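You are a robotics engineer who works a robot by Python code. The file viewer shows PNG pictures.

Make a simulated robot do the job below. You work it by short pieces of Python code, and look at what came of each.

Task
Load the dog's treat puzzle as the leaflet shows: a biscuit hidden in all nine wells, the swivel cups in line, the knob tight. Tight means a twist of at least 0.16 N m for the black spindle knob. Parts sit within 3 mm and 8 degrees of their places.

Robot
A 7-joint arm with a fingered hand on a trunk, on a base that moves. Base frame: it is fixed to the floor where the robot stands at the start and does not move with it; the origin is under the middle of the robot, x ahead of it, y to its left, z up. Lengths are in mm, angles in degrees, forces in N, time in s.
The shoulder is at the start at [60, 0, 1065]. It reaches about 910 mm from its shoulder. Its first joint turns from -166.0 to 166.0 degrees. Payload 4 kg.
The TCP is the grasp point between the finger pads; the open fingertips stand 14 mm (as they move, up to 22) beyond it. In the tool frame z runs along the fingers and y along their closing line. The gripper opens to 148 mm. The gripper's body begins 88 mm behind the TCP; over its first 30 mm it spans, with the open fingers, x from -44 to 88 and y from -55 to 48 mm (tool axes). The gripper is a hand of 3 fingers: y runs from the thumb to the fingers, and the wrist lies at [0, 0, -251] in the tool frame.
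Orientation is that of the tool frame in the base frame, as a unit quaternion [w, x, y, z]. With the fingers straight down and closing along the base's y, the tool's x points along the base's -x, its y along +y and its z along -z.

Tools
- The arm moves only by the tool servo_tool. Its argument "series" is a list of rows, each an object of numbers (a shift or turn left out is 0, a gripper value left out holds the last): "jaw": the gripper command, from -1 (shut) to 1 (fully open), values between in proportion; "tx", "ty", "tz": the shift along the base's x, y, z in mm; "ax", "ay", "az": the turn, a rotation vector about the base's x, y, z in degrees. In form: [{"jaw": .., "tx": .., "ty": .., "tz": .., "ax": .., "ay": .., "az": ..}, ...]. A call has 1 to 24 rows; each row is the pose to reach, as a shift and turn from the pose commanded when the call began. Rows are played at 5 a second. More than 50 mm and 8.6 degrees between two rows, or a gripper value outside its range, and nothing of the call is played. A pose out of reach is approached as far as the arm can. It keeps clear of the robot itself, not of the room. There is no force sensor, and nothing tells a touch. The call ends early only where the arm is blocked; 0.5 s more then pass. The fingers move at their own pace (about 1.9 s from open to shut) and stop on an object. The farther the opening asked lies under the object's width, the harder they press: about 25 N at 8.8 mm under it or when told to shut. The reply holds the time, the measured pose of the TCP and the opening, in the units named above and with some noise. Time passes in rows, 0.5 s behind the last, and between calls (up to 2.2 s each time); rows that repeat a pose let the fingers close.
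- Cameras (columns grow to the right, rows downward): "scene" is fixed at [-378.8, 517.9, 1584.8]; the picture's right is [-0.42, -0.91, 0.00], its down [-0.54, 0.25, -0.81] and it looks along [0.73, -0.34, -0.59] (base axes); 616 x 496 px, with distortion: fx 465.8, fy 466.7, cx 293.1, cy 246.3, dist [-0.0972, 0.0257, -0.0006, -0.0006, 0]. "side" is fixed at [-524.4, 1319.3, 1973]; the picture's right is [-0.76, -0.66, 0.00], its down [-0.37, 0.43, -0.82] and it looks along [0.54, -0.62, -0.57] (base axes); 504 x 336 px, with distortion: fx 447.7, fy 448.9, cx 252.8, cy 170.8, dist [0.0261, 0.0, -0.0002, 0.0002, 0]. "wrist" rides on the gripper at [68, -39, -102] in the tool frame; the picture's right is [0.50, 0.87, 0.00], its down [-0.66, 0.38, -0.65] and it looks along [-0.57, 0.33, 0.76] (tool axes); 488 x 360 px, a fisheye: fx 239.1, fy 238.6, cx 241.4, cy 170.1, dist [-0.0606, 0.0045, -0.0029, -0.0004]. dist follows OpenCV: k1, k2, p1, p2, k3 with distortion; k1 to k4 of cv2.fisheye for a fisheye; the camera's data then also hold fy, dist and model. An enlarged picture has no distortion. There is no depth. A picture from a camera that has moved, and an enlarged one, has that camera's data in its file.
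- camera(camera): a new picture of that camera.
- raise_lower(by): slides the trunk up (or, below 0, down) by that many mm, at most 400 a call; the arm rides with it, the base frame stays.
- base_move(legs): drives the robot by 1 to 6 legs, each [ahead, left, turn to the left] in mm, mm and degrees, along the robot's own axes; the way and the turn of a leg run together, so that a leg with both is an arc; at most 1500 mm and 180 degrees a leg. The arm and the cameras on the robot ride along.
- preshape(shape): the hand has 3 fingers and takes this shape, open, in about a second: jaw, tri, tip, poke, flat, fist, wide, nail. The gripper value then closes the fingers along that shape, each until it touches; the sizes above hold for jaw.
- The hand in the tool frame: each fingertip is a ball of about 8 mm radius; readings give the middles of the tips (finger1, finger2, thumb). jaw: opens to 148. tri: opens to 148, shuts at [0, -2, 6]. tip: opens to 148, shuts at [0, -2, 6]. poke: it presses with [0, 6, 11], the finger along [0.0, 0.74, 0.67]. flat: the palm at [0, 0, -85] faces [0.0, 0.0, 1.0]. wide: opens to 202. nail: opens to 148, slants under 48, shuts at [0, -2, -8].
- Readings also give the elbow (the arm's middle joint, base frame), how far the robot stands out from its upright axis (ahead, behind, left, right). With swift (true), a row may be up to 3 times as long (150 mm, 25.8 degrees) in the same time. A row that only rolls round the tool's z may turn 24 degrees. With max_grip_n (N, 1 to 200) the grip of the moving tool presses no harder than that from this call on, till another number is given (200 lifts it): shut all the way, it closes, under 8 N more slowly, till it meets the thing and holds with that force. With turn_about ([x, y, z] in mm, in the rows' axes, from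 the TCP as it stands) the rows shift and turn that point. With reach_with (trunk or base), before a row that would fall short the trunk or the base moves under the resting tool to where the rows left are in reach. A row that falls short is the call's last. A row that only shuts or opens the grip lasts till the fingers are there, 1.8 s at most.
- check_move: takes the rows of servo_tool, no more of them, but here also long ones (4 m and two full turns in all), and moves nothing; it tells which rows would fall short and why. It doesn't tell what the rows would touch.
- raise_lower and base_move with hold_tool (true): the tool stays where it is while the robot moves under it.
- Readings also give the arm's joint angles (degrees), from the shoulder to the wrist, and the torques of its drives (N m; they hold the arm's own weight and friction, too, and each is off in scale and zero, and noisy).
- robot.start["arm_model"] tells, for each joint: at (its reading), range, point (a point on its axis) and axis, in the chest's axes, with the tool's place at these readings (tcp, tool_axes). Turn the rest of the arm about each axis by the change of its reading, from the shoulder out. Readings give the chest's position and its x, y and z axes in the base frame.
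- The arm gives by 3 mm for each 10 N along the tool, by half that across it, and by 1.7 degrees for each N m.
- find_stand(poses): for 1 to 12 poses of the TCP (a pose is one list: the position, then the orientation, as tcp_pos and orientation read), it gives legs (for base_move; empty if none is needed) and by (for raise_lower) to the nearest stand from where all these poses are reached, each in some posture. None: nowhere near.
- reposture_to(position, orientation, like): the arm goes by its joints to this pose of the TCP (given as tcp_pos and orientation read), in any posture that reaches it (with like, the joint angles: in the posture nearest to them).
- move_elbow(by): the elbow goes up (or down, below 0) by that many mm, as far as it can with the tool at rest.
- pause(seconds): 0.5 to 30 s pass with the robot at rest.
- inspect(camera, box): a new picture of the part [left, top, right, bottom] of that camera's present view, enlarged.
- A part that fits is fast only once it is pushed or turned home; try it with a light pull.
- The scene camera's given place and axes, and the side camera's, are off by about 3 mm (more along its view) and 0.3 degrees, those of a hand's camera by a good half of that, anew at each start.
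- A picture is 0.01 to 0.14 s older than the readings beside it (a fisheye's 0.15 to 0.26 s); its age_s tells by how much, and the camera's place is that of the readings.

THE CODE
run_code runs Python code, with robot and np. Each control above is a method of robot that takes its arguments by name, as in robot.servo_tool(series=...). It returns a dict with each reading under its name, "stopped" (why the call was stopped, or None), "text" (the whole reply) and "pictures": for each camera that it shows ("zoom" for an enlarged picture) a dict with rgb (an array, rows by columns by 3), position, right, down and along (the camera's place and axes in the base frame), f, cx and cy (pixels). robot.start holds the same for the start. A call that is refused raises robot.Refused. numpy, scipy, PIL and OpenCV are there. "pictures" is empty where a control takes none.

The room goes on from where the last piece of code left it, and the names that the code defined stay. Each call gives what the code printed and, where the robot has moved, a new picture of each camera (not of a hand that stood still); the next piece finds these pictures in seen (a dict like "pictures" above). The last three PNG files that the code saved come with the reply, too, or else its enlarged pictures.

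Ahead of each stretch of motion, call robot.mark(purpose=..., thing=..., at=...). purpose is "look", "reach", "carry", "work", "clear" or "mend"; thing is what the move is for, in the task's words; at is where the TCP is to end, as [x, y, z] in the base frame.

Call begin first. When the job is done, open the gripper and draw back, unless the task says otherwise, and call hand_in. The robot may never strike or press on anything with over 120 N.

Request:
begin()

```text
The code runs in /workdir/runs/start0.
clock: 0.0
tcp_pos: [308.0, -251.5, 1135.1]
orientation: [0.001, 0.0, 1.0, -0.001]
gripper_width: 148.0
shape: jaw
fingertips: [[71.8, 40.7, 6.7], [-71.0, 40.9, 6.0], [-0.5, -82.0, 6.1]]
joint angles: [-57.8, -34.7, -71.7, 102.2, -32.7, 90.0, -100.3]
joint torques: [-0.18, 7.09, 4.76, -5.33, -0.04, -0.08, -0.05]
elbow: [-7.9, -171.7, 1345.7]
trunk travel left (down, up): [-500.0, 90.0]
robot x, y, heading: [0.8, 0.7, 0.0]
stands out: [390.0, 285.0, 331.0, 341.0]
chest position: [-0.2, -0.2, 1070.2]
chest axes: [[1.0, 0.0, 0.0], [0.0, 1.0, 0.0], [0.0, 0.0, 1.0]]
at 0 s; pictures: scene, wrist, side
```

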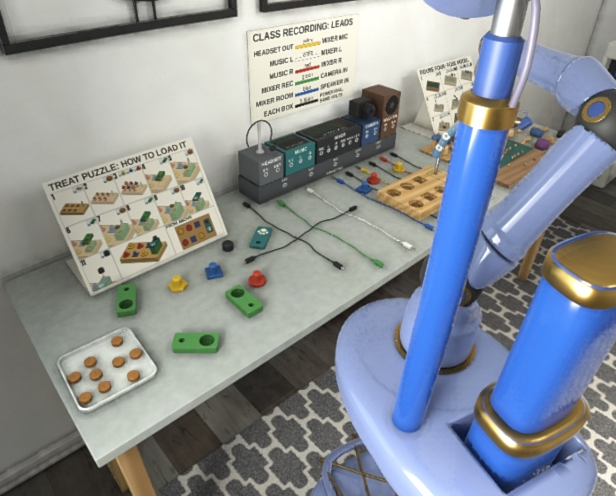

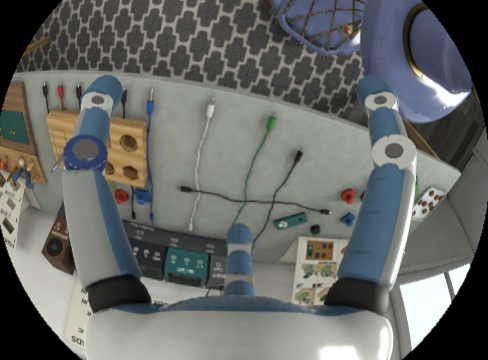

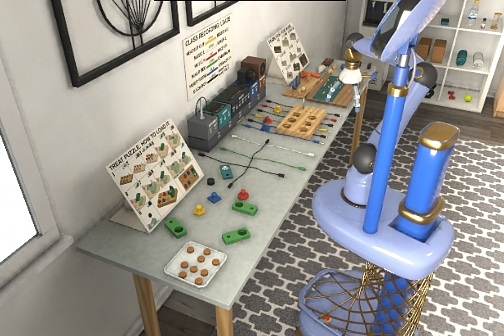

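```python
print(robot.start.keys())
for k,v in robot.start.items():
    if k not in ('pictures','text'): print(k,v)
for k,v in robot.start['pictures'].items():
    print(k,{a:b for a,b in v.items() if a!='rgb'})
r=robot.inspect(camera='scene',box=[40,130,240,300])
print(r['text'])
print({a:b for a,b in r['pictures']['zoom'].items() if a!='rgb'}, r['pictures']['zoom']['rgb'].shape)
```

```text
dict_keys(['stopped', 'text', 'clock', 'tcp_pos', 'orientation', 'gripper_width', 'shape', 'fingertips', 'joint angles', 'joint torques', 'elbow', 'trunk travel left (down, up)', 'robot x, y, heading', 'stands out', 'chest position', 'chest axes', 'pictures', 'arm_model'])
stopped None
clock 0.0
tcp_pos [308.0, -251.5, 1135.1]
orientation [0.001, 0.0, 1.0, -0.001]
gripper_width 148.0
shape jaw
fingertips [[71.8, 40.7, 6.7], [-71.0, 40.9, 6.0], [-0.5, -82.0, 6.1]]
joint angles [-57.8, -34.7, -71.7, 102.2, -32.7, 90.0, -100.3]
joint torques [-0.18, 7.09, 4.76, -5.33, -0.04, -0.08, -0.05]
elbow [-7.9, -171.7, 1345.7]
trunk travel left (down, up) [-500.0, 90.0]
robot x, y, heading [0.8, 0.7, 0.0]
stands out [390.0, 285.0, 331.0, 341.0]
chest position [-0.2, -0.2, 1070.2]
chest axes [[1.0, 0.0, 0.0], [0.0, 1.0, 0.0], [0.0, 0.0, 1.0]]
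arm_model {'at': [-57.84, -34.67, -71.74, 102.19, -32.7, 89.97, -100.33], 'range': [[-164.0, 164.0], [-84.0, 118.0], [-147.0, 147.0], [2.0, 147.0], [-164.0, 164.0], [-115.0, 115.0], [-172.0, 172.0]], 'point': [[60.0, 0.0, -167.5], [60.0, 0.0, -5.6], [29.5, -48.6, 77.4], [-7.5, -172.6, 277.7], [90.8, -210.5, 308.5], [307.1, -249.9, 308.6], [307.2, -249.9, 238.6]], 'axis': [[0.0, 0.0, -1.0], [-0.8466, 0.5322, 0.0], [-0.3027, -0.4815, 0.8225], [0.1505, 0.828, 0.5402], [0.9838, -0.1791, 0.0004], [0.1791, 0.9838, -0.0002], [0.0009, -0.0003, -1.0]], 'slides': [False, False, False, False, False, False, False], 'tcp': [307.3, -250.0, 57.9], 'tool_axes': [[-1.0, -0.0002, -0.0009], [-0.0002, 1.0, -0.0003], [0.0009, -0.0003, -1.0]]}
scene {'position': array([-378.8,  517.9, 1584.8]), 'right': array([-0.4183, -0.9083,  0.    ]), 'down': array([-0.5389,  0.2482, -0.805 ]), 'along': array([ 0.7311, -0.3367, -0.5933]), 'f': 465.8, 'cx': 293.1, 'cy': 246.3, 'fy': 466.7, 'dist': array([-0.0972,  0.0257, -0.0006, -0.0006,  0.    ]), 'model': 'radial', 'age_s': 0.051}
wrist {'position': array([ 238.5, -289.2, 1236.7]), 'right': array([-0.4997,  0.8662, -0.0018]), 'down': array([0.6538, 0.3786, 0.6552]), 'along': array([ 0.5682,  0.3262, -0.7555]), 'f': 239.1, 'cx': 241.4, 'cy': 170.1, 'fy': 238.6, 'dist': array([-0.0606,  0.0045, -0.0029, -0.0004]), 'model': 'fisheye', 'age_s': 0.222}
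side {'position': array([-524.4, 1319.3, 1973. ]), 'right': array([-0.7551, -0.6556,  0.    ]), 'down': array([-0.3731,  0.4298, -0.8222]), 'along': array([ 0.5391, -0.6209, -0.5691]), 'f': 447.7, 'cx': 252.8, 'cy': 170.8, 'fy': 448.9, 'dist': array([ 0.0261,  0.    , -0.0002,  0.0002,  0.    ]), 'model': 'radial', 'age_s': 0.083}
2.86 times; it has an f, cx and cy of its own
{'position': array([-378.8,  517.9, 1584.8]), 'right': array([-0.4183, -0.9083,  0.    ]), 'down': array([-0.5389,  0.2482, -0.805 ]), 'along': array([ 0.7311, -0.3367, -0.5933]), 'f': 1331.0, 'cx': 757.3, 'cy': 342.4, 'age_s': 0.051} (500, 616, 3)
at 0 s; pictures: 002_zoom.png
```

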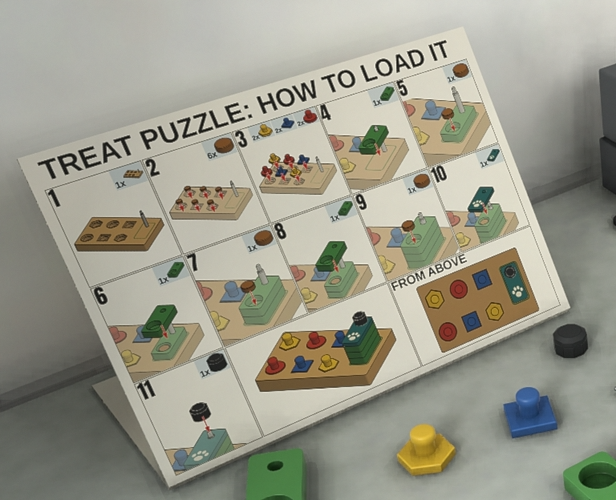

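```python
from PIL import Image
import cv2
def zoom(cam,box,name=None):
    r=robot.inspect(camera=cam,box=[int(b) for b in box])
    p=r['pictures']['zoom']
    if name: Image.fromarray(p['rgb']).save(name)
    return p
z1=zoom('scene',[45,160,135,235],'a.png')
z2=zoom('scene',[120,140,215,220],'b.png')
z3=zoom('scene',[135,205,230,280],'c.png')
```

```text
at 0 s; pictures: a.png, b.png, c.png
```

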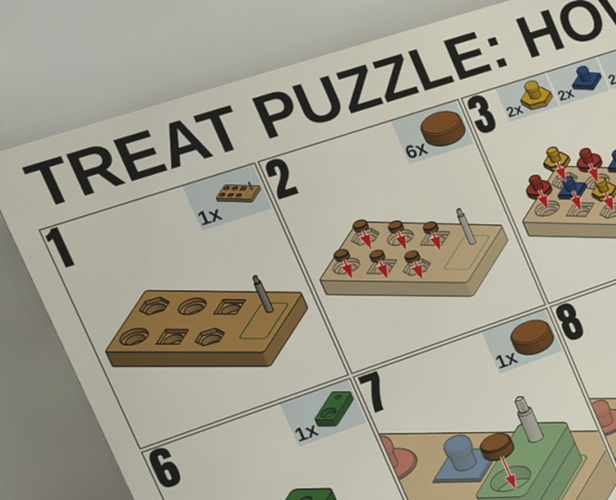

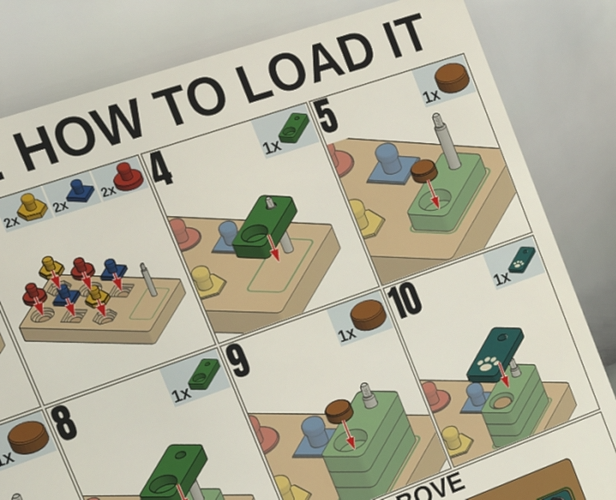

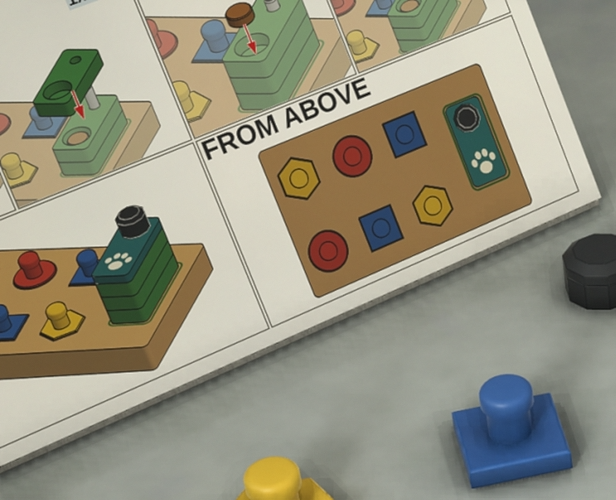

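```python
z1=zoom('scene',[65,215,160,295],'a.png')
z2=zoom('scene',[350,125,470,230],'b.png')
z3=zoom('side',[255,85,345,155],'c.png')
```

```text
at 0 s; pictures: a.png, b.png, c.png
```

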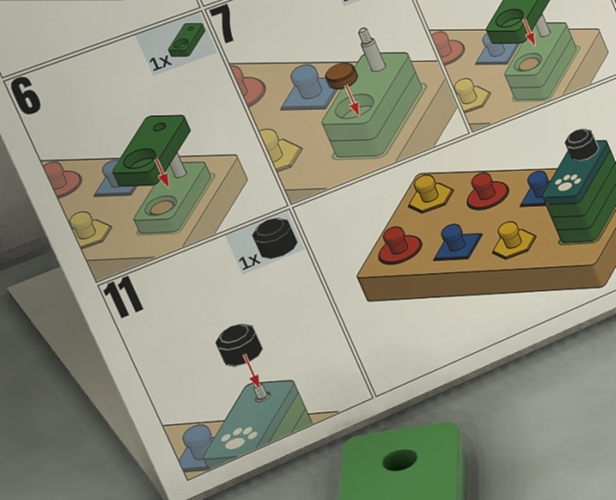

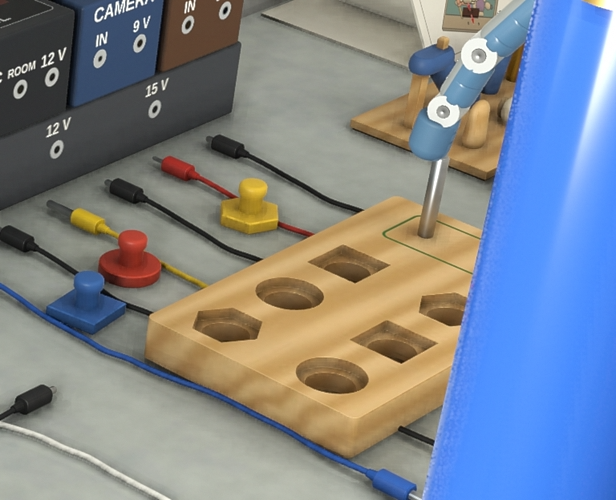

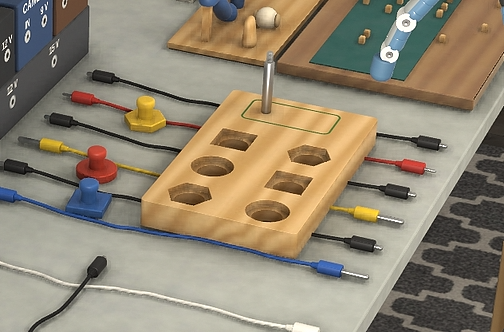

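```python
z1=zoom('scene',[45,315,170,420],'a.png')
z2=zoom('scene',[105,260,235,365],'b.png')
z3=zoom('scene',[195,215,295,325],'c.png')
```

```text
at 0 s; pictures: a.png, b.png, c.png
```

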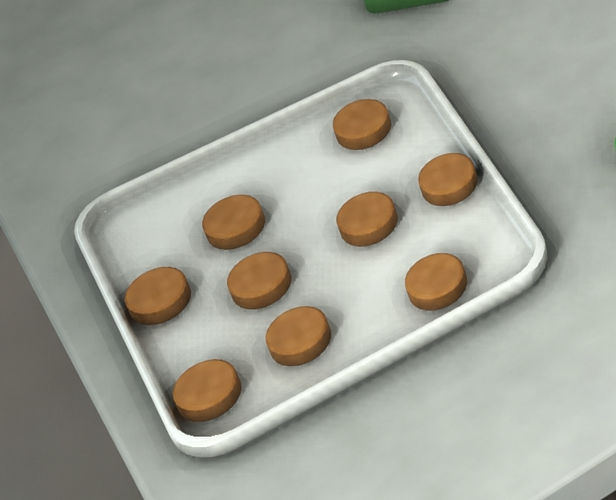

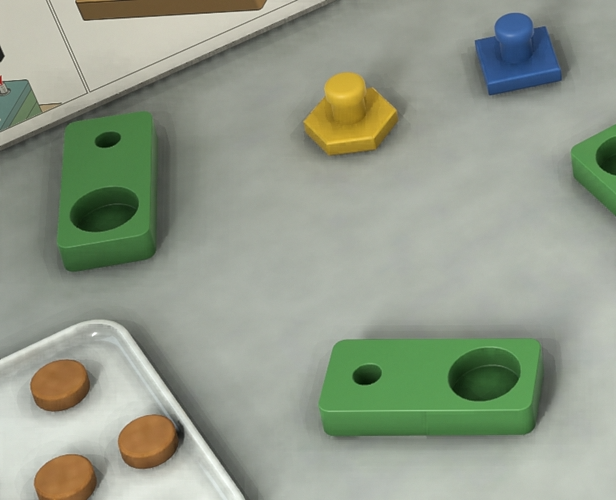

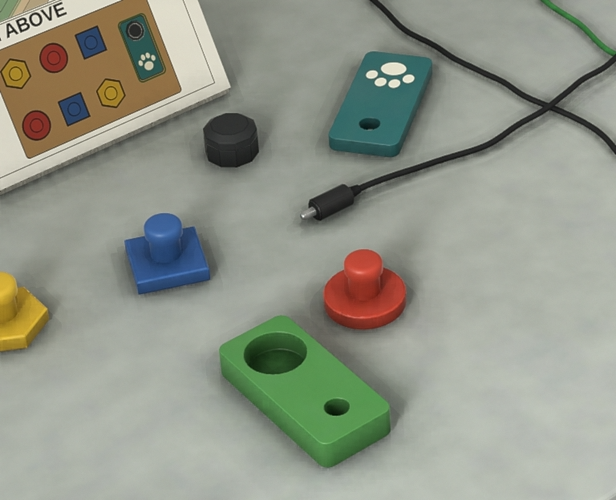

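```python
import pickle
Z={}
def zc(cam,cx,cy,key,times=6,save=None):
    W,H=(616,496) if cam=='scene' else ((504,336) if cam=='side' else (488,360))
    w=W/times;h=H/times
    l=int(round(min(max(cx-w/2,0),W-w))); t=int(round(min(max(cy-h/2,0),H-h)))
    p=zoom(cam,[l,t,l+int(w),t+int(h)],save)
    Z[key]=p
    return p
def ray(p,u,v):
    u=np.asarray(u,float);v=np.asarray(v,float)
    if 'model' in p:
        K=np.array([[p['f'],0,p['cx']],[0,p.get('fy',p['f']),p['cy']],[0,0,1]])
        pts=np.stack([u,v],-1).reshape(-1,1,2)
        if p['model']=='fisheye': n=cv2.fisheye.undistortPoints(pts,K,np.array(p['dist'],float))
        else: n=cv2.undistortPoints(pts,K,np.array(p['dist'],float))
        x=n[:,0,0].reshape(u.shape);y=n[:,0,1].reshape(u.shape)
    else:
        x=(u-p['cx'])/p['f'];y=(v-p['cy'])/p['f']
    d=x[...,None]*np.array(p['right'])+y[...,None]*np.array(p['down'])+np.array(p['along'])
    return np.array(p['position'],float),d/np.linalg.norm(d,axis=-1,keepdims=True)
def proj(p,P):
    P=np.asarray(P,float); q=P-np.array(p['position'])
    c=np.stack([q@np.array(p['right']),q@np.array(p['down']),q@np.array(p['along'])],-1)
    if 'model' in p:
        K=np.array([[p['f'],0,p['cx']],[0,p.get('fy',p['f']),p['cy']],[0,0,1]])
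        if p['model']=='fisheye':
            r=np.hypot(c[...,0],c[...,1]); th=np.arctan2(r,c[...,2]); k=p['dist']
            td=th*(1+k[0]*th**2+k[1]*th**4+k[2]*th**6+k[3]*th**8)
            s=td/np.maximum(r,1e-9)
            return np.stack([K[0,0]*c[...,0]*s+K[0,2],K[1,1]*c[...,1]*s+K[1,2]],-1)
        o,_=cv2.projectPoints(c.reshape(-1,1,3),np.zeros(3),np.zeros(3),K,np.array(p['dist'],float))
        return o.reshape(P.shape[:-1]+(2,))
    return np.stack([p['f']*c[...,0]/c[...,2]+p['cx'],p['f']*c[...,1]/c[...,2]+p['cy']],-1)
def onz(p,u,v,z):
    o,d=ray(p,u,v); return o+d*((z-o[2])/d[...,2])[...,None]
def tri(*obs):
    A=np.zeros((3,3));b=np.zeros(3);R=[]
    for p,u,v in obs:
        o,d=ray(p,u,v);M=np.eye(3)-np.outer(d,d);A+=M;b+=M@o;R.append((o,M))
    X=np.linalg.solve(A,b)
    return X,[float(np.linalg.norm(M@(X-o))) for o,M in R]
np.set_printoptions(precision=1,suppress=True,linewidth=150)
zc('scene',107,370,'s_tray',5,'a.png')
zc('side',195,264,'d_tray',6,'b.png')
zc('side',212,213,'d_parts',4,'c.png')
for k in Z: print(k,Z[k]['rgb'].shape,Z[k]['f'],Z[k]['cx'],Z[k]['cy'],Z[k]['along'])
```

```text
s_tray (500, 616, 3) 2178.5 1206.5 -343.2 [ 0.7 -0.3 -0.6]
d_tray (332, 504, 3) 2665.1 595.5 -386.6 [ 0.5 -0.6 -0.6]
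d_parts (332, 504, 3) 1773.3 413.2 -0.7 [ 0.5 -0.6 -0.6]
at 0 s; pictures: a.png, b.png, c.png
```

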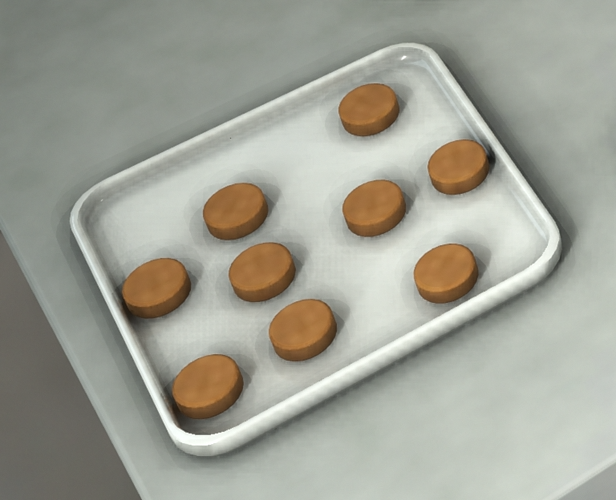

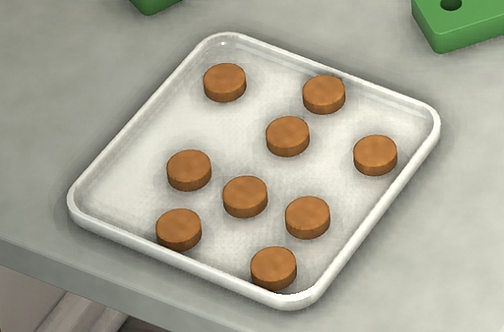

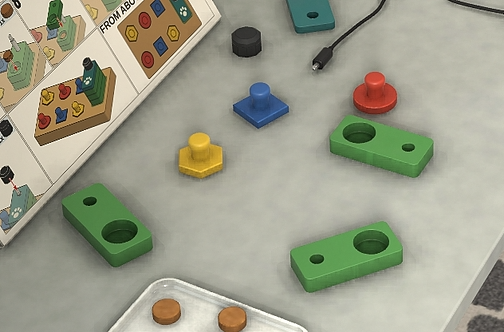

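```python
S=[(368,104),(458,161),(373,202),(446,267),(235,204),(262,265),(302,323),(156,282),(207,380)]
D=[(224,77),(324,89),(288,131),(375,150),(188,165),(245,191),(307,212),(178,224),(273,263)]
for s,d in zip(S,D):
    print(tri((Z['s_tray'],*s),(Z['d_tray'],*d)))
zc('scene',410,185,'s_board',6,'a.png')
zc('side',300,120,'d_board',6,'b.png')
zc('scene',232,255,'s_knob',6,'c.png')
```

```text
(array([414.1, 582.3, 817.3]), [1.5382985628640562, 1.538298562864158])
(array([360.4, 550. , 818.3]), [1.242737145145957, 1.242737145146153])
(array([351.9, 588.1, 818.2]), [0.9252357274233972, 0.9252357274232637])
(array([302.8, 564.6, 817.5]), [0.759566721593954, 0.7595667215939319])
(array([378.2, 644.1, 816.1]), [0.7465956695495987, 0.7465956695495702])
(array([337.5, 636.5, 816.8]), [0.6350640991317201, 0.6350640991317474])
(array([298.6, 624.2, 817. ]), [0.485014242323302, 0.4850142423235251])
(array([348. , 678.7, 816.1]), [0.8705446894090999, 0.8705446894089929])
(array([286.1, 662.9, 816.4]), [0.35522632537727017, 0.35522632537723603])
at 0 s; pictures: a.png, b.png, c.png
```

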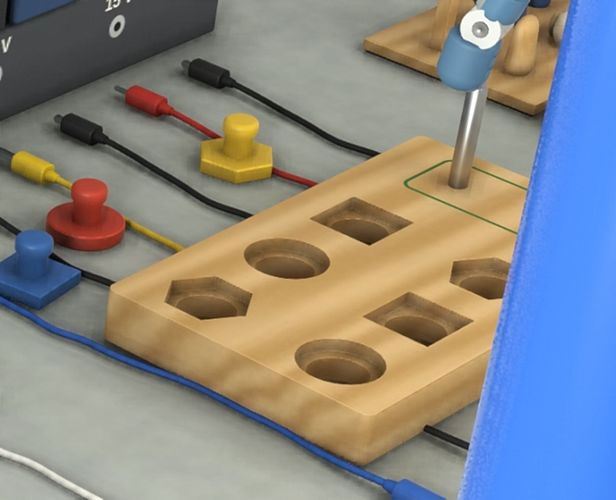

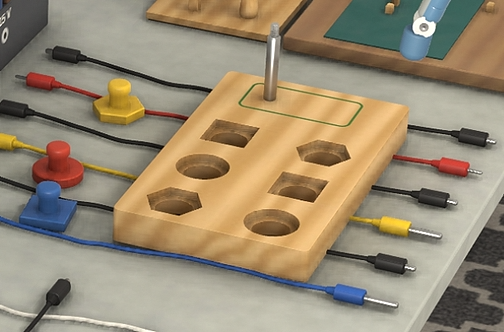

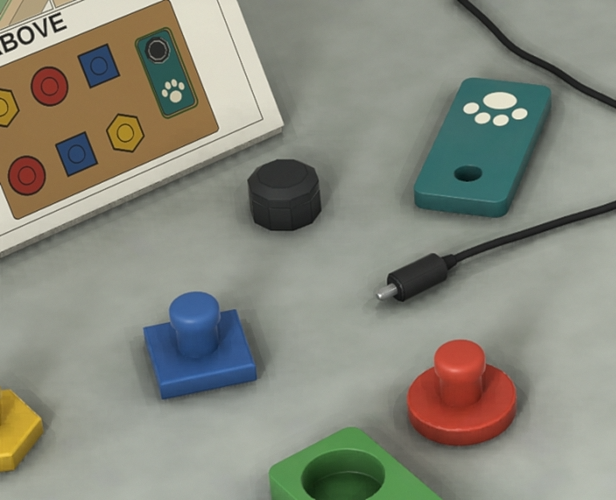

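```python
sb,db=Z['s_board'],Z['d_board']
L={'hexA':((208,297),(174,201)),'roundA':((286,258),(203,166)),'sqA':((362,220),(229,133)),'roundB':((340,360),(271,222)),'sqB':((418,318),(298,186)),
'spbase':((458,185),(270,98)),'c1':((107,288),(113,209)),'c2':((370,417),(309,254)),'c3':((423,135),(233,70)),'c1b':((107,343),(113,243)),'c2b':((366,464),(308,283)),
'Ytop':((240,121),(119,84)),'Rtop':((89,187),(58,146)),'Btop':((34,238),(48,187))}
for k,(s,d) in L.items():
    X,e=tri((sb,*s),(db,*d));print(k,X,round(e[0],1))
sk,dp=Z['s_knob'],Z['d_parts']
L={'knob':((284,177),(246,35)),'B':((194,303),(260,87)),'R':((460,352),(375,77)),'lidhole':((468,173),(312,16))}
for k,(s,d) in L.items():
    X,e=tri((sk,*s),(dp,*d));print(k,X,round(e[0],1))
zc('scene',145,297,'s_cup1',6,'a.png')
zc('scene',215,322,'s_cup2',6,'b.png')
zc('side',225,185,'d_knob',6,'c.png')
```

```text
hexA [ 669.4 -323.2  845.6] 5.9
roundA [ 686.1 -386.7  847.3] 6.6
sqA [ 709.9 -457.5  843.8] 6.8
roundB [ 582.  -344.8  848. ] 5.8
sqB [ 599.8 -409.3  849. ] 6.5
spbase [ 719.3 -533.4  845.9] 7.6
c1 [ 702.3 -279.7  844.3] 5.6
c2 [ 525.5 -320.1  850.4] 4.5
c3 [ 776.1 -552.5  848.7] 7.9
c1b [ 706.6 -287.3  805.4] 5.8
c2b [ 526.9 -324.6  819.9] 4.4
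Ytop [ 848.8 -472.4  841.3] 7.3
Rtop [ 814.6 -341.3  840.6] 6.8
Btop [ 773.4 -277.7  840.8] 5.9
knob [653.4 243.2 824.7] 3.1
B [560.6 313.  840. ] 2.8
R [480.8 221.9 840.9] 2.6
lidhole [632.4 160.3 815.7] 3.1
at 0 s; pictures: a.png, b.png, c.png
```

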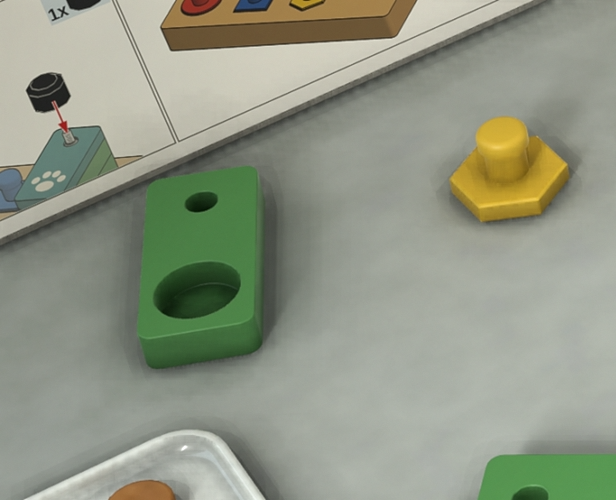

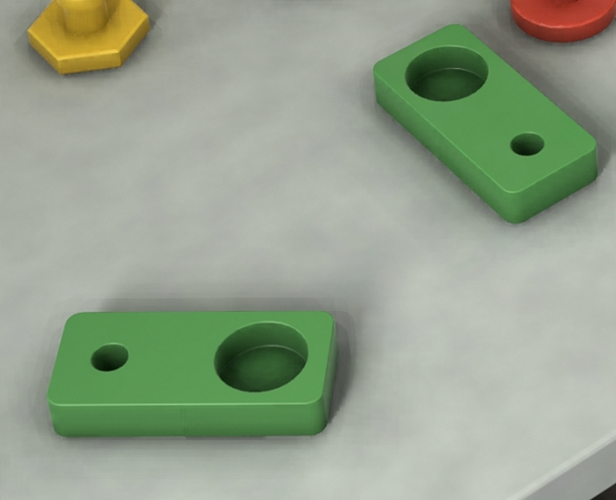

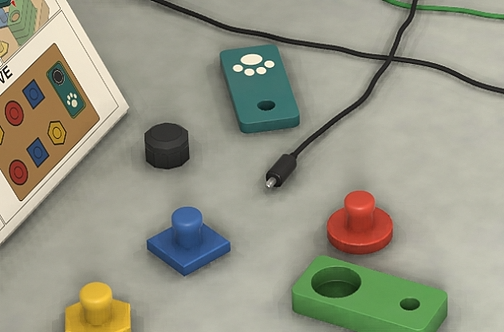

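```python
import time
P0=robot.start['pictures']
for u,v in [(100,465),(250,367),(340,308),(420,257),(5,283),(235,192)]:
    print((u,v),onz(P0['scene'],u,v,805))
Z['d_robot']=zoom('side',[270,150,500,336],'a.png')
Z['s_robot']=zoom('scene',[290,250,616,496],'b.png')
Z['d_top']=zoom('side',[290,0,504,170],'c.png')
```

```text
(100, 465) [134.8 656.2 805. ]
(250, 367) [232.6 336.  805. ]
(340, 308) [308.9  77.3 805. ]
(420, 257) [ 390.6 -221.6  805. ]
(5, 283) [751.2 832.3 805. ]
(235, 192) [942.6 124.3 805. ]
at 0 s; pictures: a.png, b.png, c.png
```

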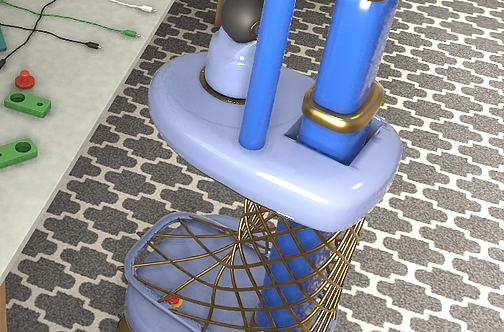

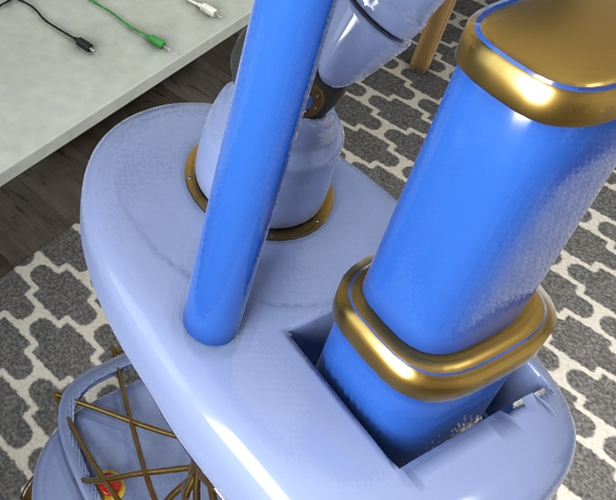

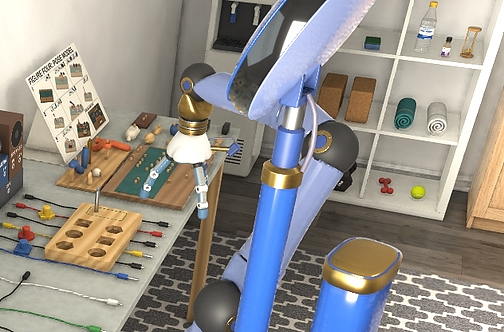

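```python
from scipy.spatial.transform import Rotation as Rot
def Rdown(yaw):  # yaw 0: tool y along base +y
    return Rot.from_euler('z',yaw,degrees=True)*Rot.from_quat([0,1,0,0])
def quat(R):
    x,y,z,w=R.as_quat(); return [float(w),float(x),float(y),float(z)]
def pose(p,yaw): return [float(a) for a in p]+quat(Rdown(yaw))
print(quat(Rdown(0)))
for name,ps in {'b9+sqA':[pose([286,663,822],60),pose([710,-457,860],-60)],
 'b2+hexA':[pose([360,550,822],60),pose([669,-323,860],-60)],
 'all':[pose([286,663,822],60),pose([348,679,822],60),pose([710,-457,860],-60),pose([719,-533,930],-60)],
 'tray':[pose([286,663,822],60),pose([348,679,822],60)],
 'board':[pose([710,-457,860],-60),pose([719,-533,930],-60),pose([849,-472,840],-60)]}.items():
    try:
        r=robot.find_stand(poses=ps); print(name,r['text'])
    except Exception as e: print(name,e)
Z['w0_board']=zoom('wrist',[45,100,165,220],'a.png')
Z['w0_parts']=zoom('wrist',[265,170,375,250],'b.png')
Z['w0_base']=zoom('wrist',[260,0,488,170],'c.png')
print({k:v for k,v in Z['w0_board'].items() if k!='rgb'})
```

```text
[0.0, 0.0, 1.0, 0.0]
b9+sqA legs: None
by: None
b2+hexA legs: [[300.0, 0.0, 0.0]]
by: -200.0
all legs: None
by: None
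tray legs: [[0.0, 225.0, 0.0]]
by: 0.0
board legs: [[375.0, -300.0, 0.0]]
by: -200.0
{'position': array([ 238.5, -289.2, 1236.7]), 'right': array([-0.5,  0.9, -0. ]), 'down': array([0.7, 0.4, 0.7]), 'along': array([ 0.6,  0.3, -0.8]), 'f': 543.5, 'cx': 669.1, 'cy': 281.0, 'age_s': 0.222}
at 0 s; pictures: scene, wrist, side, a.png, b.png, c.png
```

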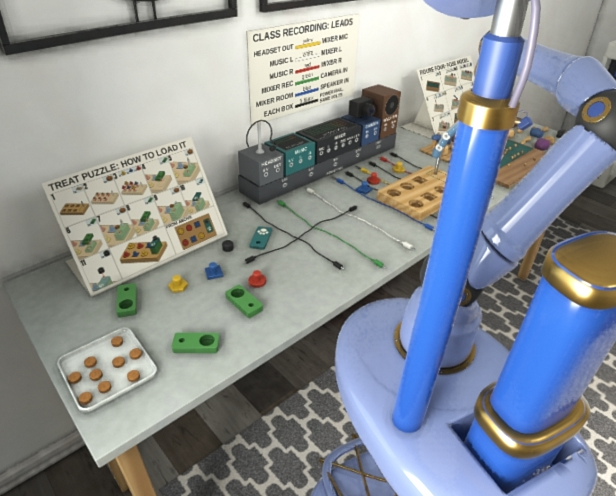

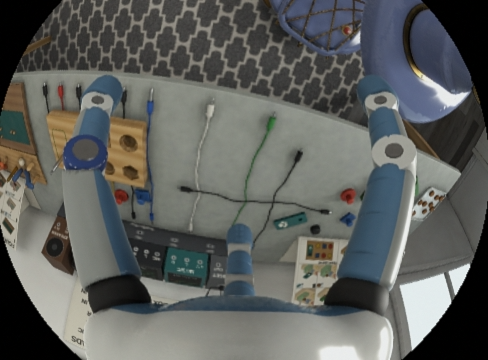

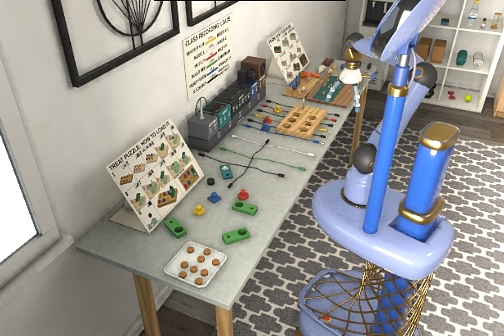

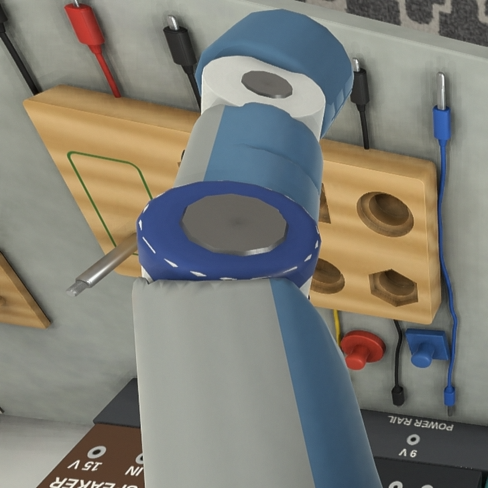

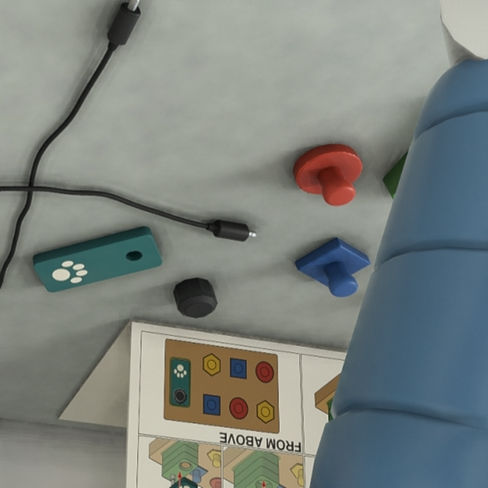

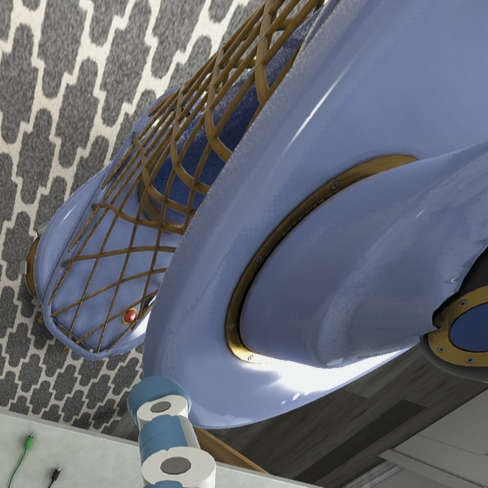

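```python
zc('wrist',130,165,'w0_b1',6,'a.png')
zc('wrist',315,215,'w0_p1',6,'b.png')
zc('wrist',430,205,'w0_tray',6,'c.png')
for k in ['w0_b1','w0_p1','w0_tray']: print(Z[k]['f'],Z[k]['rgb'].shape,Z[k]['cx'],Z[k]['cy'],Z[k]['along'])
```

```text
1048.5 (488, 488, 3) 812.7 271.7 [ 0.6  0.3 -0.8]
1188.4 (488, 488, 3) -163.3 -8.5 [ 0.6  0.3 -0.8]
483.2 (488, 488, 3) -354.4 118.1 [ 0.6  0.3 -0.8]
at 0 s; pictures: a.png, b.png, c.png
```

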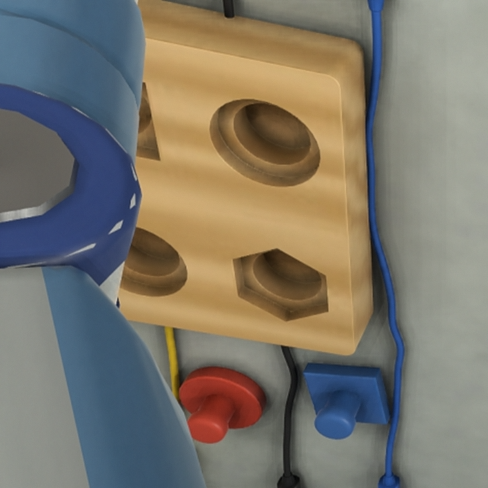

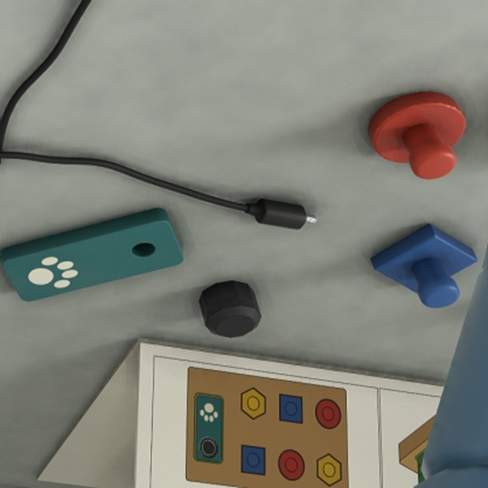

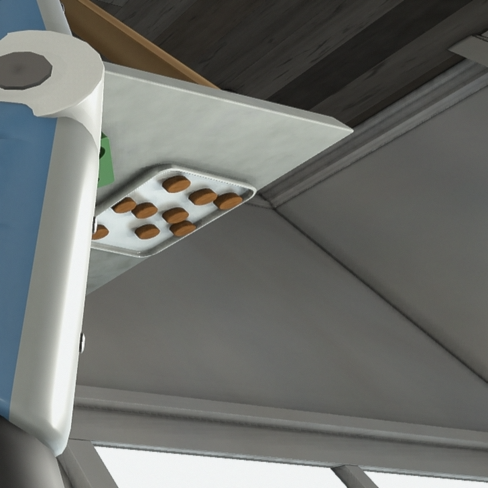

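```python
from scipy.optimize import least_squares
CAL={'scene':np.zeros(6),'side':np.zeros(6),'wrist':np.zeros(6)}
def camname(p):
    if 'cam' in p: return p['cam']
    pos=np.array(p['position'])
    if np.linalg.norm(pos-[-378.8,517.9,1584.8])<1: return 'scene'
    if np.linalg.norm(pos-[-524.4,1319.3,1973.])<1: return 'side'
    return 'wrist'
def cor(p,c=None,extra=None):
    if p.get('corrected'): return p
    if c is None: c=CAL[camname(p)]
    if extra is not None: c=c+extra
    R=np.stack([p['right'],p['down'],p['along']],1)
    U,_,Vt=np.linalg.svd(R);R=U@Vt
    R2=R@Rot.from_rotvec(np.radians(c[3:6])).as_matrix()
    q=dict(p);q['cam']=camname(p);q['position']=np.array(p['position'])+R@c[:3];q['right'],q['down'],q['along']=R2.T;q['corrected']=True
    return q
OBS=[] # (point, picture key, u, v, sigma px)
def ob(name,key,u,v,s=1.5): OBS.append((name,key,u,v,s))
for i,(s,d) in enumerate(zip(S,D)):
    ob(f'b{i+1}','s_tray',*s);ob(f'b{i+1}','d_tray',*d)
for k,(s,d) in {'hexA':((208,297),(174,201)),'roundA':((286,258),(203,166)),'sqA':((362,220),(229,133)),'roundB':((340,360),(271,222)),'sqB':((418,318),(298,186)),
'spbase':((458,185),(270,98)),'Y2':((240,121),(119,84)),'R2':((89,187),(58,146)),'B2':((34,238),(48,187))}.items():
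    ob(k,'s_board',*s);ob(k,'d_board',*d)
ob('roundB','w0_b1',265,142);ob('hexA','w0_b1',281,285);ob('R2','w0_b1',206,428);ob('B2','w0_b1',334,424)
for k,s,d,w in [('knob',(284,177),(167,135),(234,319)),('B1',(194,303),(187,214),(440,293)),('R1',(460,352),(359,198),(434,163)),('lidhole',(468,173),(266,105),(144,250)),('paw',(500,100),(251,59),(40,276))]:
    ob(k,'s_knob',*s);ob(k,'d_knob',*d);ob(k,'w0_p1',*w)
ob('b4','w0_tray',176,182);ob('b7','w0_tray',203,194);ob('b9','w0_tray',229,199);ob('b6','w0_tray',176,214);ob('b3','w0_tray',145,209);ob('b5','w0_tray',148,230);ob('b8','w0_tray',183,227)
ob('Y1','s_cup1',502,131);ob('Y1','d_parts',199,138)
ob('c1h','s_cup1',201,202);ob('c1h','d_parts',90,201);ob('c1w','s_cup1',197,290);ob('c1w','d_parts',120,232)
ob('c2h','s_cup2',110,357);ob('c2h','d_parts',317,259);ob('c2w','s_cup2',261,356);ob('c2w','d_parts',371,240)
ob('c3h','s_cup2',527,144);ob('c3h','d_knob',410,304);ob('c3w','s_cup2',447,73);ob('c3w','d_knob',336,282)
GROUPS=[[f'b{i}' for i in range(1,10)],['hexA','roundA','sqA','roundB','sqB','spbase'],['Y1','B1','R1','Y2','B2','R2'],['lidhole','paw'],['c1h','c1w','c2h','c2w','c3h','c3w']]
def BA(OBS,GROUPS,fixed={},verbose=True):
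    names=sorted({o[0] for o in OBS}); gi={}
    for g,G in enumerate(GROUPS):
        for n in G: gi[n]=g
    X0={}
    for n in names:
        oo=[(cor(Z[o[1]]),o[2],o[3]) for o in OBS if o[0]==n]
        X0[n]=np.array(fixed[n][0],float) if n in fixed else (tri(*oo)[0] if len(oo)>1 else onz(*oo[0],830))
    wposes=sorted({tuple(np.round(Z[o[1]]['position'],2)) for o in OBS if camname(Z[o[1]])=='wrist'})
    wi={k:wposes.index(tuple(np.round(Z[k]['position'],2))) for k in {o[1] for o in OBS} if camname(Z[k])=='wrist'}
    nw=len(wposes);cams=['scene','side','wrist']
    x0=np.concatenate([np.concatenate([CAL[c] for c in cams]),np.zeros(6*nw),np.concatenate([X0[n] for n in names])])
    sig=np.array([3,3,5,.3,.3,.3]*2+[1.7,1.7,2.5,.17,.17,.17]+[.5,.5,.5,.08,.08,.08]*nw)
    keys=sorted({o[1] for o in OBS}); byk={k:[o for o in OBS if o[1]==k] for k in keys}
    def f(x,det=False):
        X=dict(zip(names,x[18+6*nw:].reshape(-1,3)));r=[x[:18+6*nw]/sig];dd=[]
        for k in keys:
            c=cams.index(camname(Z[k]))
            p=cor(Z[k],x[6*c:6*c+6],x[18+6*wi[k]:24+6*wi[k]] if k in wi else None)
            oo=byk[k];e=proj(p,np.array([X[o[0]] for o in oo]))-np.array([o[2:4] for o in oo])
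            r.append((e/np.array([o[4] for o in oo])[:,None]).ravel())
            if det: dd+=[(o[0],k,ee) for o,ee in zip(oo,e)]
        for G in GROUPS:
            z=np.array([X[n][2] for n in G if n in X])
            if len(z): r.append((z-z.mean())/0.2)
        for n,(P,s) in fixed.items():
            if n in X: r.append((X[n]-P)/s)
        return (X,dd) if det else np.concatenate(r)
    s=least_squares(f,x0,x_scale='jac')
    X,dd=f(s.x,True)
    cov=np.linalg.inv(s.jac.T@s.jac);sd=np.sqrt(np.diag(cov))
    for i,c in enumerate(cams): CAL[c]=s.x[6*i:6*i+6].copy()
    if verbose:
        print('cost',2*s.cost,len(s.fun)-len(s.x))
        for i,c in enumerate(cams): print(c,np.round(CAL[c],2).tolist(),np.round(sd[6*i:6*i+6],2).tolist())
        for n,e in zip(names,sd[18+6*nw:].reshape(-1,3)): print(n,X[n],e)
        print([(a,b,np.round(e,1).tolist()) for a,b,e in dd if np.abs(e).max()>3])
    return X
X=BA(OBS,GROUPS)
```

```text
cost 25.983022704194035 91
scene [1.98, 1.14, -5.66, 0.26, 0.25, -0.13] [2.3, 2.41, 2.88, 0.12, 0.11, 0.13]
side [0.08, -0.12, 1.8, -0.06, 0.01, 0.11] [2.63, 2.68, 4.47, 0.08, 0.1, 0.17]
wrist [-0.05, 0.7, 1.34, 0.05, -0.04, 0.09] [1.68, 1.62, 2.3, 0.15, 0.14, 0.11]
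B1 [571.3 303.9 830.1] [2.8 2.3 2.7]
B2 [ 788.6 -298.2  830.1] [3.7 2.7 2.7]
R1 [492.2 210.8 830.1] [2.6 2.1 2.7]
R2 [ 830.  -362.7  830.1] [4.  2.9 2.7]
Y1 [557.1 404.  830.1] [3.  2.4 2.7]
Y2 [ 867.  -497.6  830.1] [4.2 3.5 2.7]
b1 [421.3 577.4 808.9] [3.  2.5 2.9]
b2 [367.9 544.7 808.9] [2.9 2.4 2.9]
b3 [359.3 583.3 808.9] [2.9 2.4 2.9]
b4 [309.1 559.6 808.8] [2.7 2.4 2.9]
b5 [383.9 640.1 808.9] [3.  2.5 2.9]
b6 [343.5 632.5 808.9] [2.9 2.5 2.9]
b7 [304.4 620.1 808.8] [2.8 2.5 2.9]
b8 [353.5 675.2 808.8] [2.9 2.6 2.9]
b9 [291.2 659.3 808.9] [2.8 2.5 2.9]
c1h [582.2 529.6 815.1] [3.5 2.5 2.9]
c1w [526.7 539.6 815.1] [3.4 2.5 2.9]
c2h [357.1 443.  815.1] [2.8 2.3 2.9]
c2w [334.5 392.  815.1] [2.7 2.2 2.9]
c3h [399.8 262.5 815.1] [2.8 2.3 2.9]
c3w [453.8 277.7 815.1] [3.  2.3 2.9]
hexA [ 687.1 -347.8  832.6] [3.7 2.7 2.9]
knob [662.7 233.8 817.4] [3.  2.3 2.8]
lidhole [642.5 149.4 808.8] [2.9 2.3 2.8]
paw [693.8 112.2 808.8] [3.  2.3 2.8]
roundA [ 705.8 -414.5  832.6] [4.  3.2 2.9]
roundB [ 600.4 -372.7  832.6] [3.4 2.7 2.9]
spbase [ 737.9 -562.7  832.6] [4.3 3.6 2.9]
sqA [ 725.6 -482.4  832.6] [4.2 3.4 2.9]
sqB [ 619.6 -439.8  832.6] [3.8 3.2 2.9]
[]
at 0 s; pictures: none, as the robot has not moved
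```

```python
C=lambda k: cor(Z[k])
Z['s0']=P0['scene'];Z['d0']=P0['side'];Z['w0']=P0['wrist']
TZ=796
E=np.array([onz(C('s0'),u,v,TZ) for u,v in [(100,462),(250,364),(340,305),(420,254)]]);print(E)
dv=E[0]-E[-1];print('table yaw',np.degrees(np.arctan2(dv[1],dv[0]))-90)
for z in (880,900,920): print(z,proj(C('s_robot'),[60,0,z]),proj(C('d_robot'),[60,0,z]))
for z in (850,880):
    print(z,[onz(C('s_robot'),u,v,z)[:2] for u,v in [(200,103),(140,112),(100,140),(82,200),(95,270),(140,370)]])
    print(z,[onz(C('d_robot'),u,v,z)[:2] for u,v in [(200,55),(170,60),(152,80),(150,110),(175,150),(240,195)]])
    print(z,[onz(C('w0_base'),u,v,z)[:2] for u,v in [(330,398),(220,428),(160,415),(143,350),(170,260),(230,155)]])
print('spindle top',tri((C('d_board'),275,26),(C('w0_board'),72,291)))
print('leaflet', [tri((C('s0'),*a),(C('d0'),*b))[0] for a,b in [((43,183),(106,151)),((191,137),(173,119)),((228,234),(205,177)),((92,295),(149,233))]])
zc('scene',107,370,'s_tray2',6,'a.png')
zc('side',350,75,'d_hand',6,'b.png')
zc('scene',440,150,'s_hand',6,'c.png')
```

```text
[[ 145.1  652.   796. ]
 [ 247.1  324.1  796. ]
 [ 327.5   57.3  796. ]
 [ 414.3 -253.3  796. ]]
table yaw 16.562155723625395
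880 [255.7 195.2] [236.   87.9]
900 [259.1 183. ] [237.2  80.7]
920 [262.5 170.4] [238.5  73.3]
850 [array([237. , -56.8]), array([255.3,  24.8]), array([232.7,  98.1]), array([157.1, 166.1]), array([ 67.1, 200.4]), array([-49.1, 217.9])]
850 [array([204. , -91.6]), array([246.8, -28.3]), array([235.2,  62.9]), array([178.2, 153.5]), array([ 67.4, 225. ]), array([-95.6, 249.8])]
850 [array([ 82.4, 256.1]), array([203.6, 153.7]), array([242.5,  36.9]), array([191.9, -73.6]), array([ 113.7, -125.7]), array([  38.3, -142.1])]
880 [array([211.7, -33.4]), array([229.3,  44.9]), array([207.6, 115.2]), array([135.1, 180.4]), array([ 48.8, 213.4]), array([-62.8, 230.2])]
880 [array([184.6, -53.9]), array([226.2,   7.7]), array([214.9,  96.5]), array([159.4, 184.7]), array([ 51.6, 254.2]), array([-107. ,  278.3])]
880 [array([ 94.7, 213.8]), array([206.4, 119.4]), array([242.3,  11.6]), array([195.6, -90.3]), array([ 123.5, -138.3]), array([  54. , -153.5])]
spindle top (array([ 737.9, -562.6,  907.5]), [0.5634872355464401, 0.5634872355463841])
leaflet [array([ 746.9,  645.6, 1094.9]), array([ 840.3,  263.2, 1070.2]), array([720.4, 215.5, 800.8]), array([613.9, 615.2, 799.3])]
at 0 s; pictures: a.png, b.png, c.png
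```

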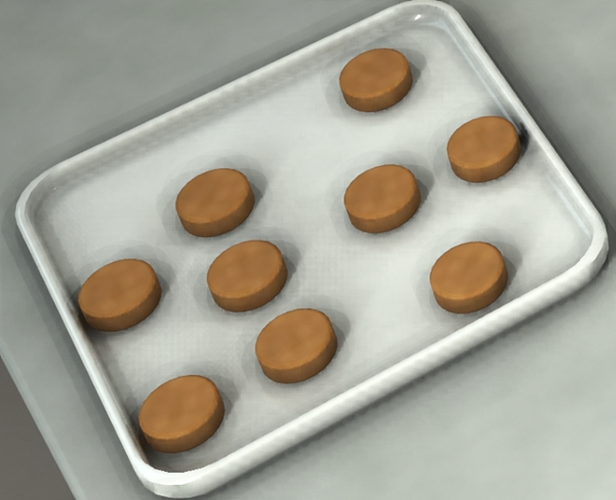

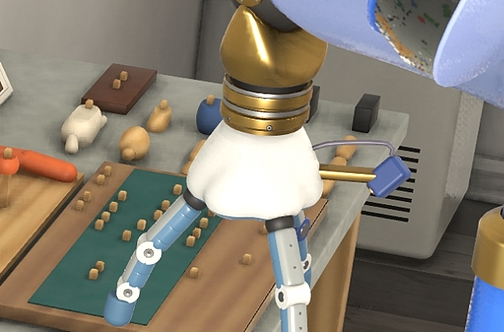

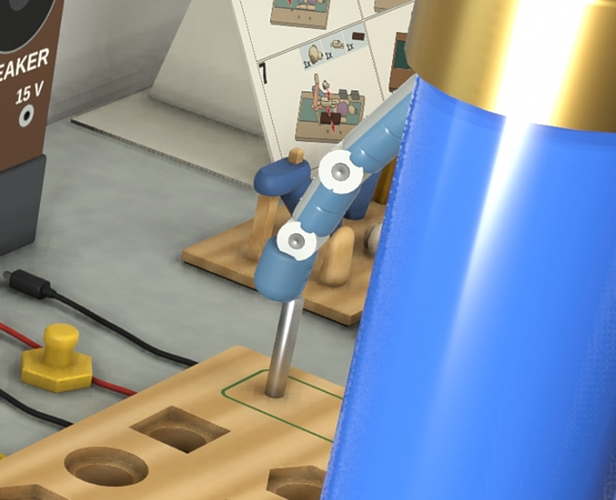

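```python
from PIL import ImageDraw
def rect_view(p,cx,cy,z,half,scale,yaw=0):
    """orthographic top view of plane z: image up = +x (turned by yaw), image left = +y"""
    n=int(2*half*scale); a=(np.arange(n)-n/2+.5)/scale
    U,V=np.meshgrid(a,a); c,s=np.cos(np.radians(yaw)),np.sin(np.radians(yaw))
    xx=-V;yy=-U
    P=np.stack([cx+c*xx-s*yy,cy+s*xx+c*yy,np.full_like(U,z)],-1)
    uv=proj(p,P).astype(np.float32)
    return cv2.remap(p['rgb'],uv[...,0],uv[...,1],cv2.INTER_CUBIC)
a=rect_view(C('s_tray'),355,610,808.9,120,3,16.5);b=rect_view(C('d_tray'),355,610,808.9,120,3,16.5)
Image.fromarray(np.hstack([a,b])).save('a.png')
Image.fromarray((a//2+b//2)).save('b.png')
```

```text
at 0 s; pictures: a.png, b.png
```

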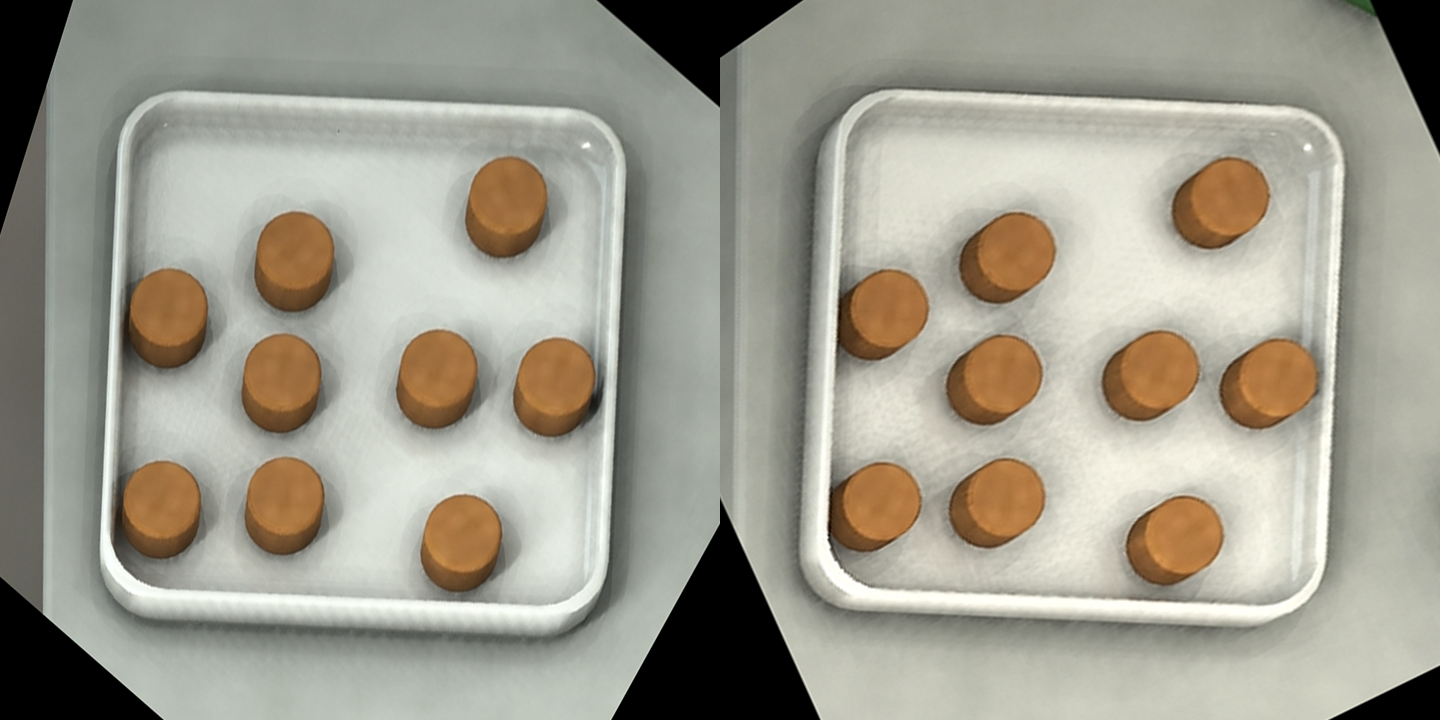

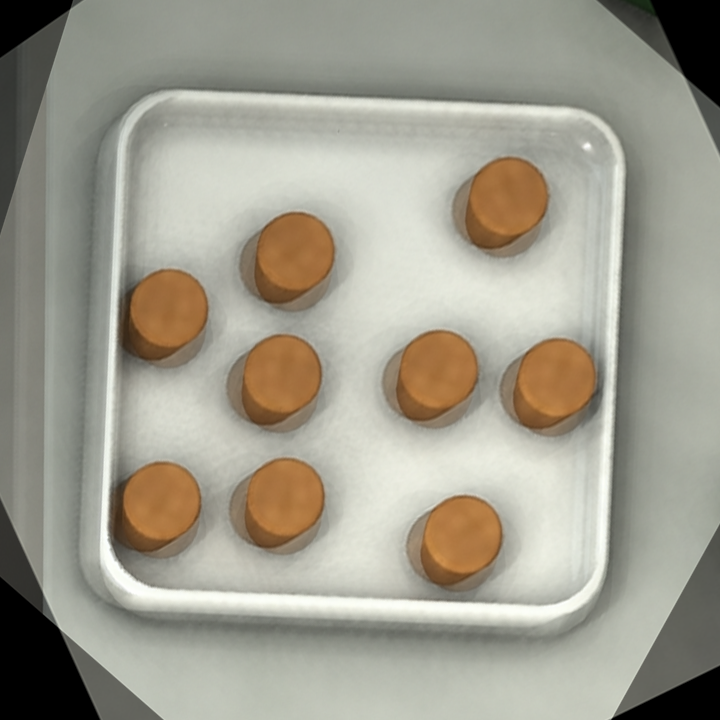

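```python
for i in range(4):
    r=robot.camera(camera='wrist'); p=r['pictures']['wrist']; print(r.keys(),p['position'],np.round(p['along'],4).tolist())
print(r['text'])
r=robot.check_move(series=[{'tx':100,'ty':300,'tz':-200}]);print(r)
TY=16.5
Nv=np.array([np.cos(np.radians(TY)),np.sin(np.radians(TY))]);Tv=np.array([-Nv[1],Nv[0]])
nt=lambda P: np.array([np.dot(P[:2],Nv),np.dot(P[:2],Tv)])
for k,v in X.items(): print(k,nt(v))
```

```text
dict_keys(['stopped', 'text', 'taken', 'pictures']) [ 238.5 -289.2 1236.7] [0.5682, 0.3262, -0.7555]
dict_keys(['stopped', 'text', 'taken', 'pictures']) [ 238.5 -289.2 1236.7] [0.5682, 0.3262, -0.7555]
dict_keys(['stopped', 'text', 'taken', 'pictures']) [ 238.5 -289.2 1236.7] [0.5682, 0.3262, -0.7555]
dict_keys(['stopped', 'text', 'taken', 'pictures']) [ 238.5 -289.2 1236.7] [0.5682, 0.3262, -0.7555]
taken
{'stopped': None, 'text': 'every row is in reach\nfingertips at the last pose, as now bent (base frame): [[336.0, 91.0, 927.0], [478.0, 91.0, 927.0], [407.0, -32.0, 927.0]]', 'every row is in reach': '', 'fingertips at the last pose, as now bent (base frame)': [[336.0, 91.0, 927.0], [478.0, 91.0, 927.0], [407.0, -32.0, 927.0]], 'pictures': {}}
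B1 [634.1 129.1]
B2 [ 671.4 -509.9]
R1 [531.8  62.3]
R2 [ 692.8 -583.5]
Y1 [648.9 229.1]
Y2 [ 690.  -723.4]
b1 [567.9 434. ]
b2 [507.4 417.7]
b3 [510.1 457.3]
b4 [455.3 448.8]
b5 [549.9 504.7]
b6 [509.  508.9]
b7 [468.  508.1]
b8 [530.7 547. ]
b9 [466.5 549.4]
c1h [708.6 342.4]
c1w [658.3 367.7]
c2h [468.2 323.4]
c2w [432.1 280.9]
c3h [457.9 138.2]
c3w [514.  137.4]
hexA [ 560.  -528.6]
knob [701.8  36. ]
lidhole [658.5 -39.2]
paw [697.2 -89.5]
roundA [ 559.  -597.9]
roundB [ 469.8 -527.8]
spbase [ 547.7 -749.1]
sqA [ 558.7 -668.6]
sqB [ 469.2 -597.7]
at 0 s; pictures: scene, wrist, side
```

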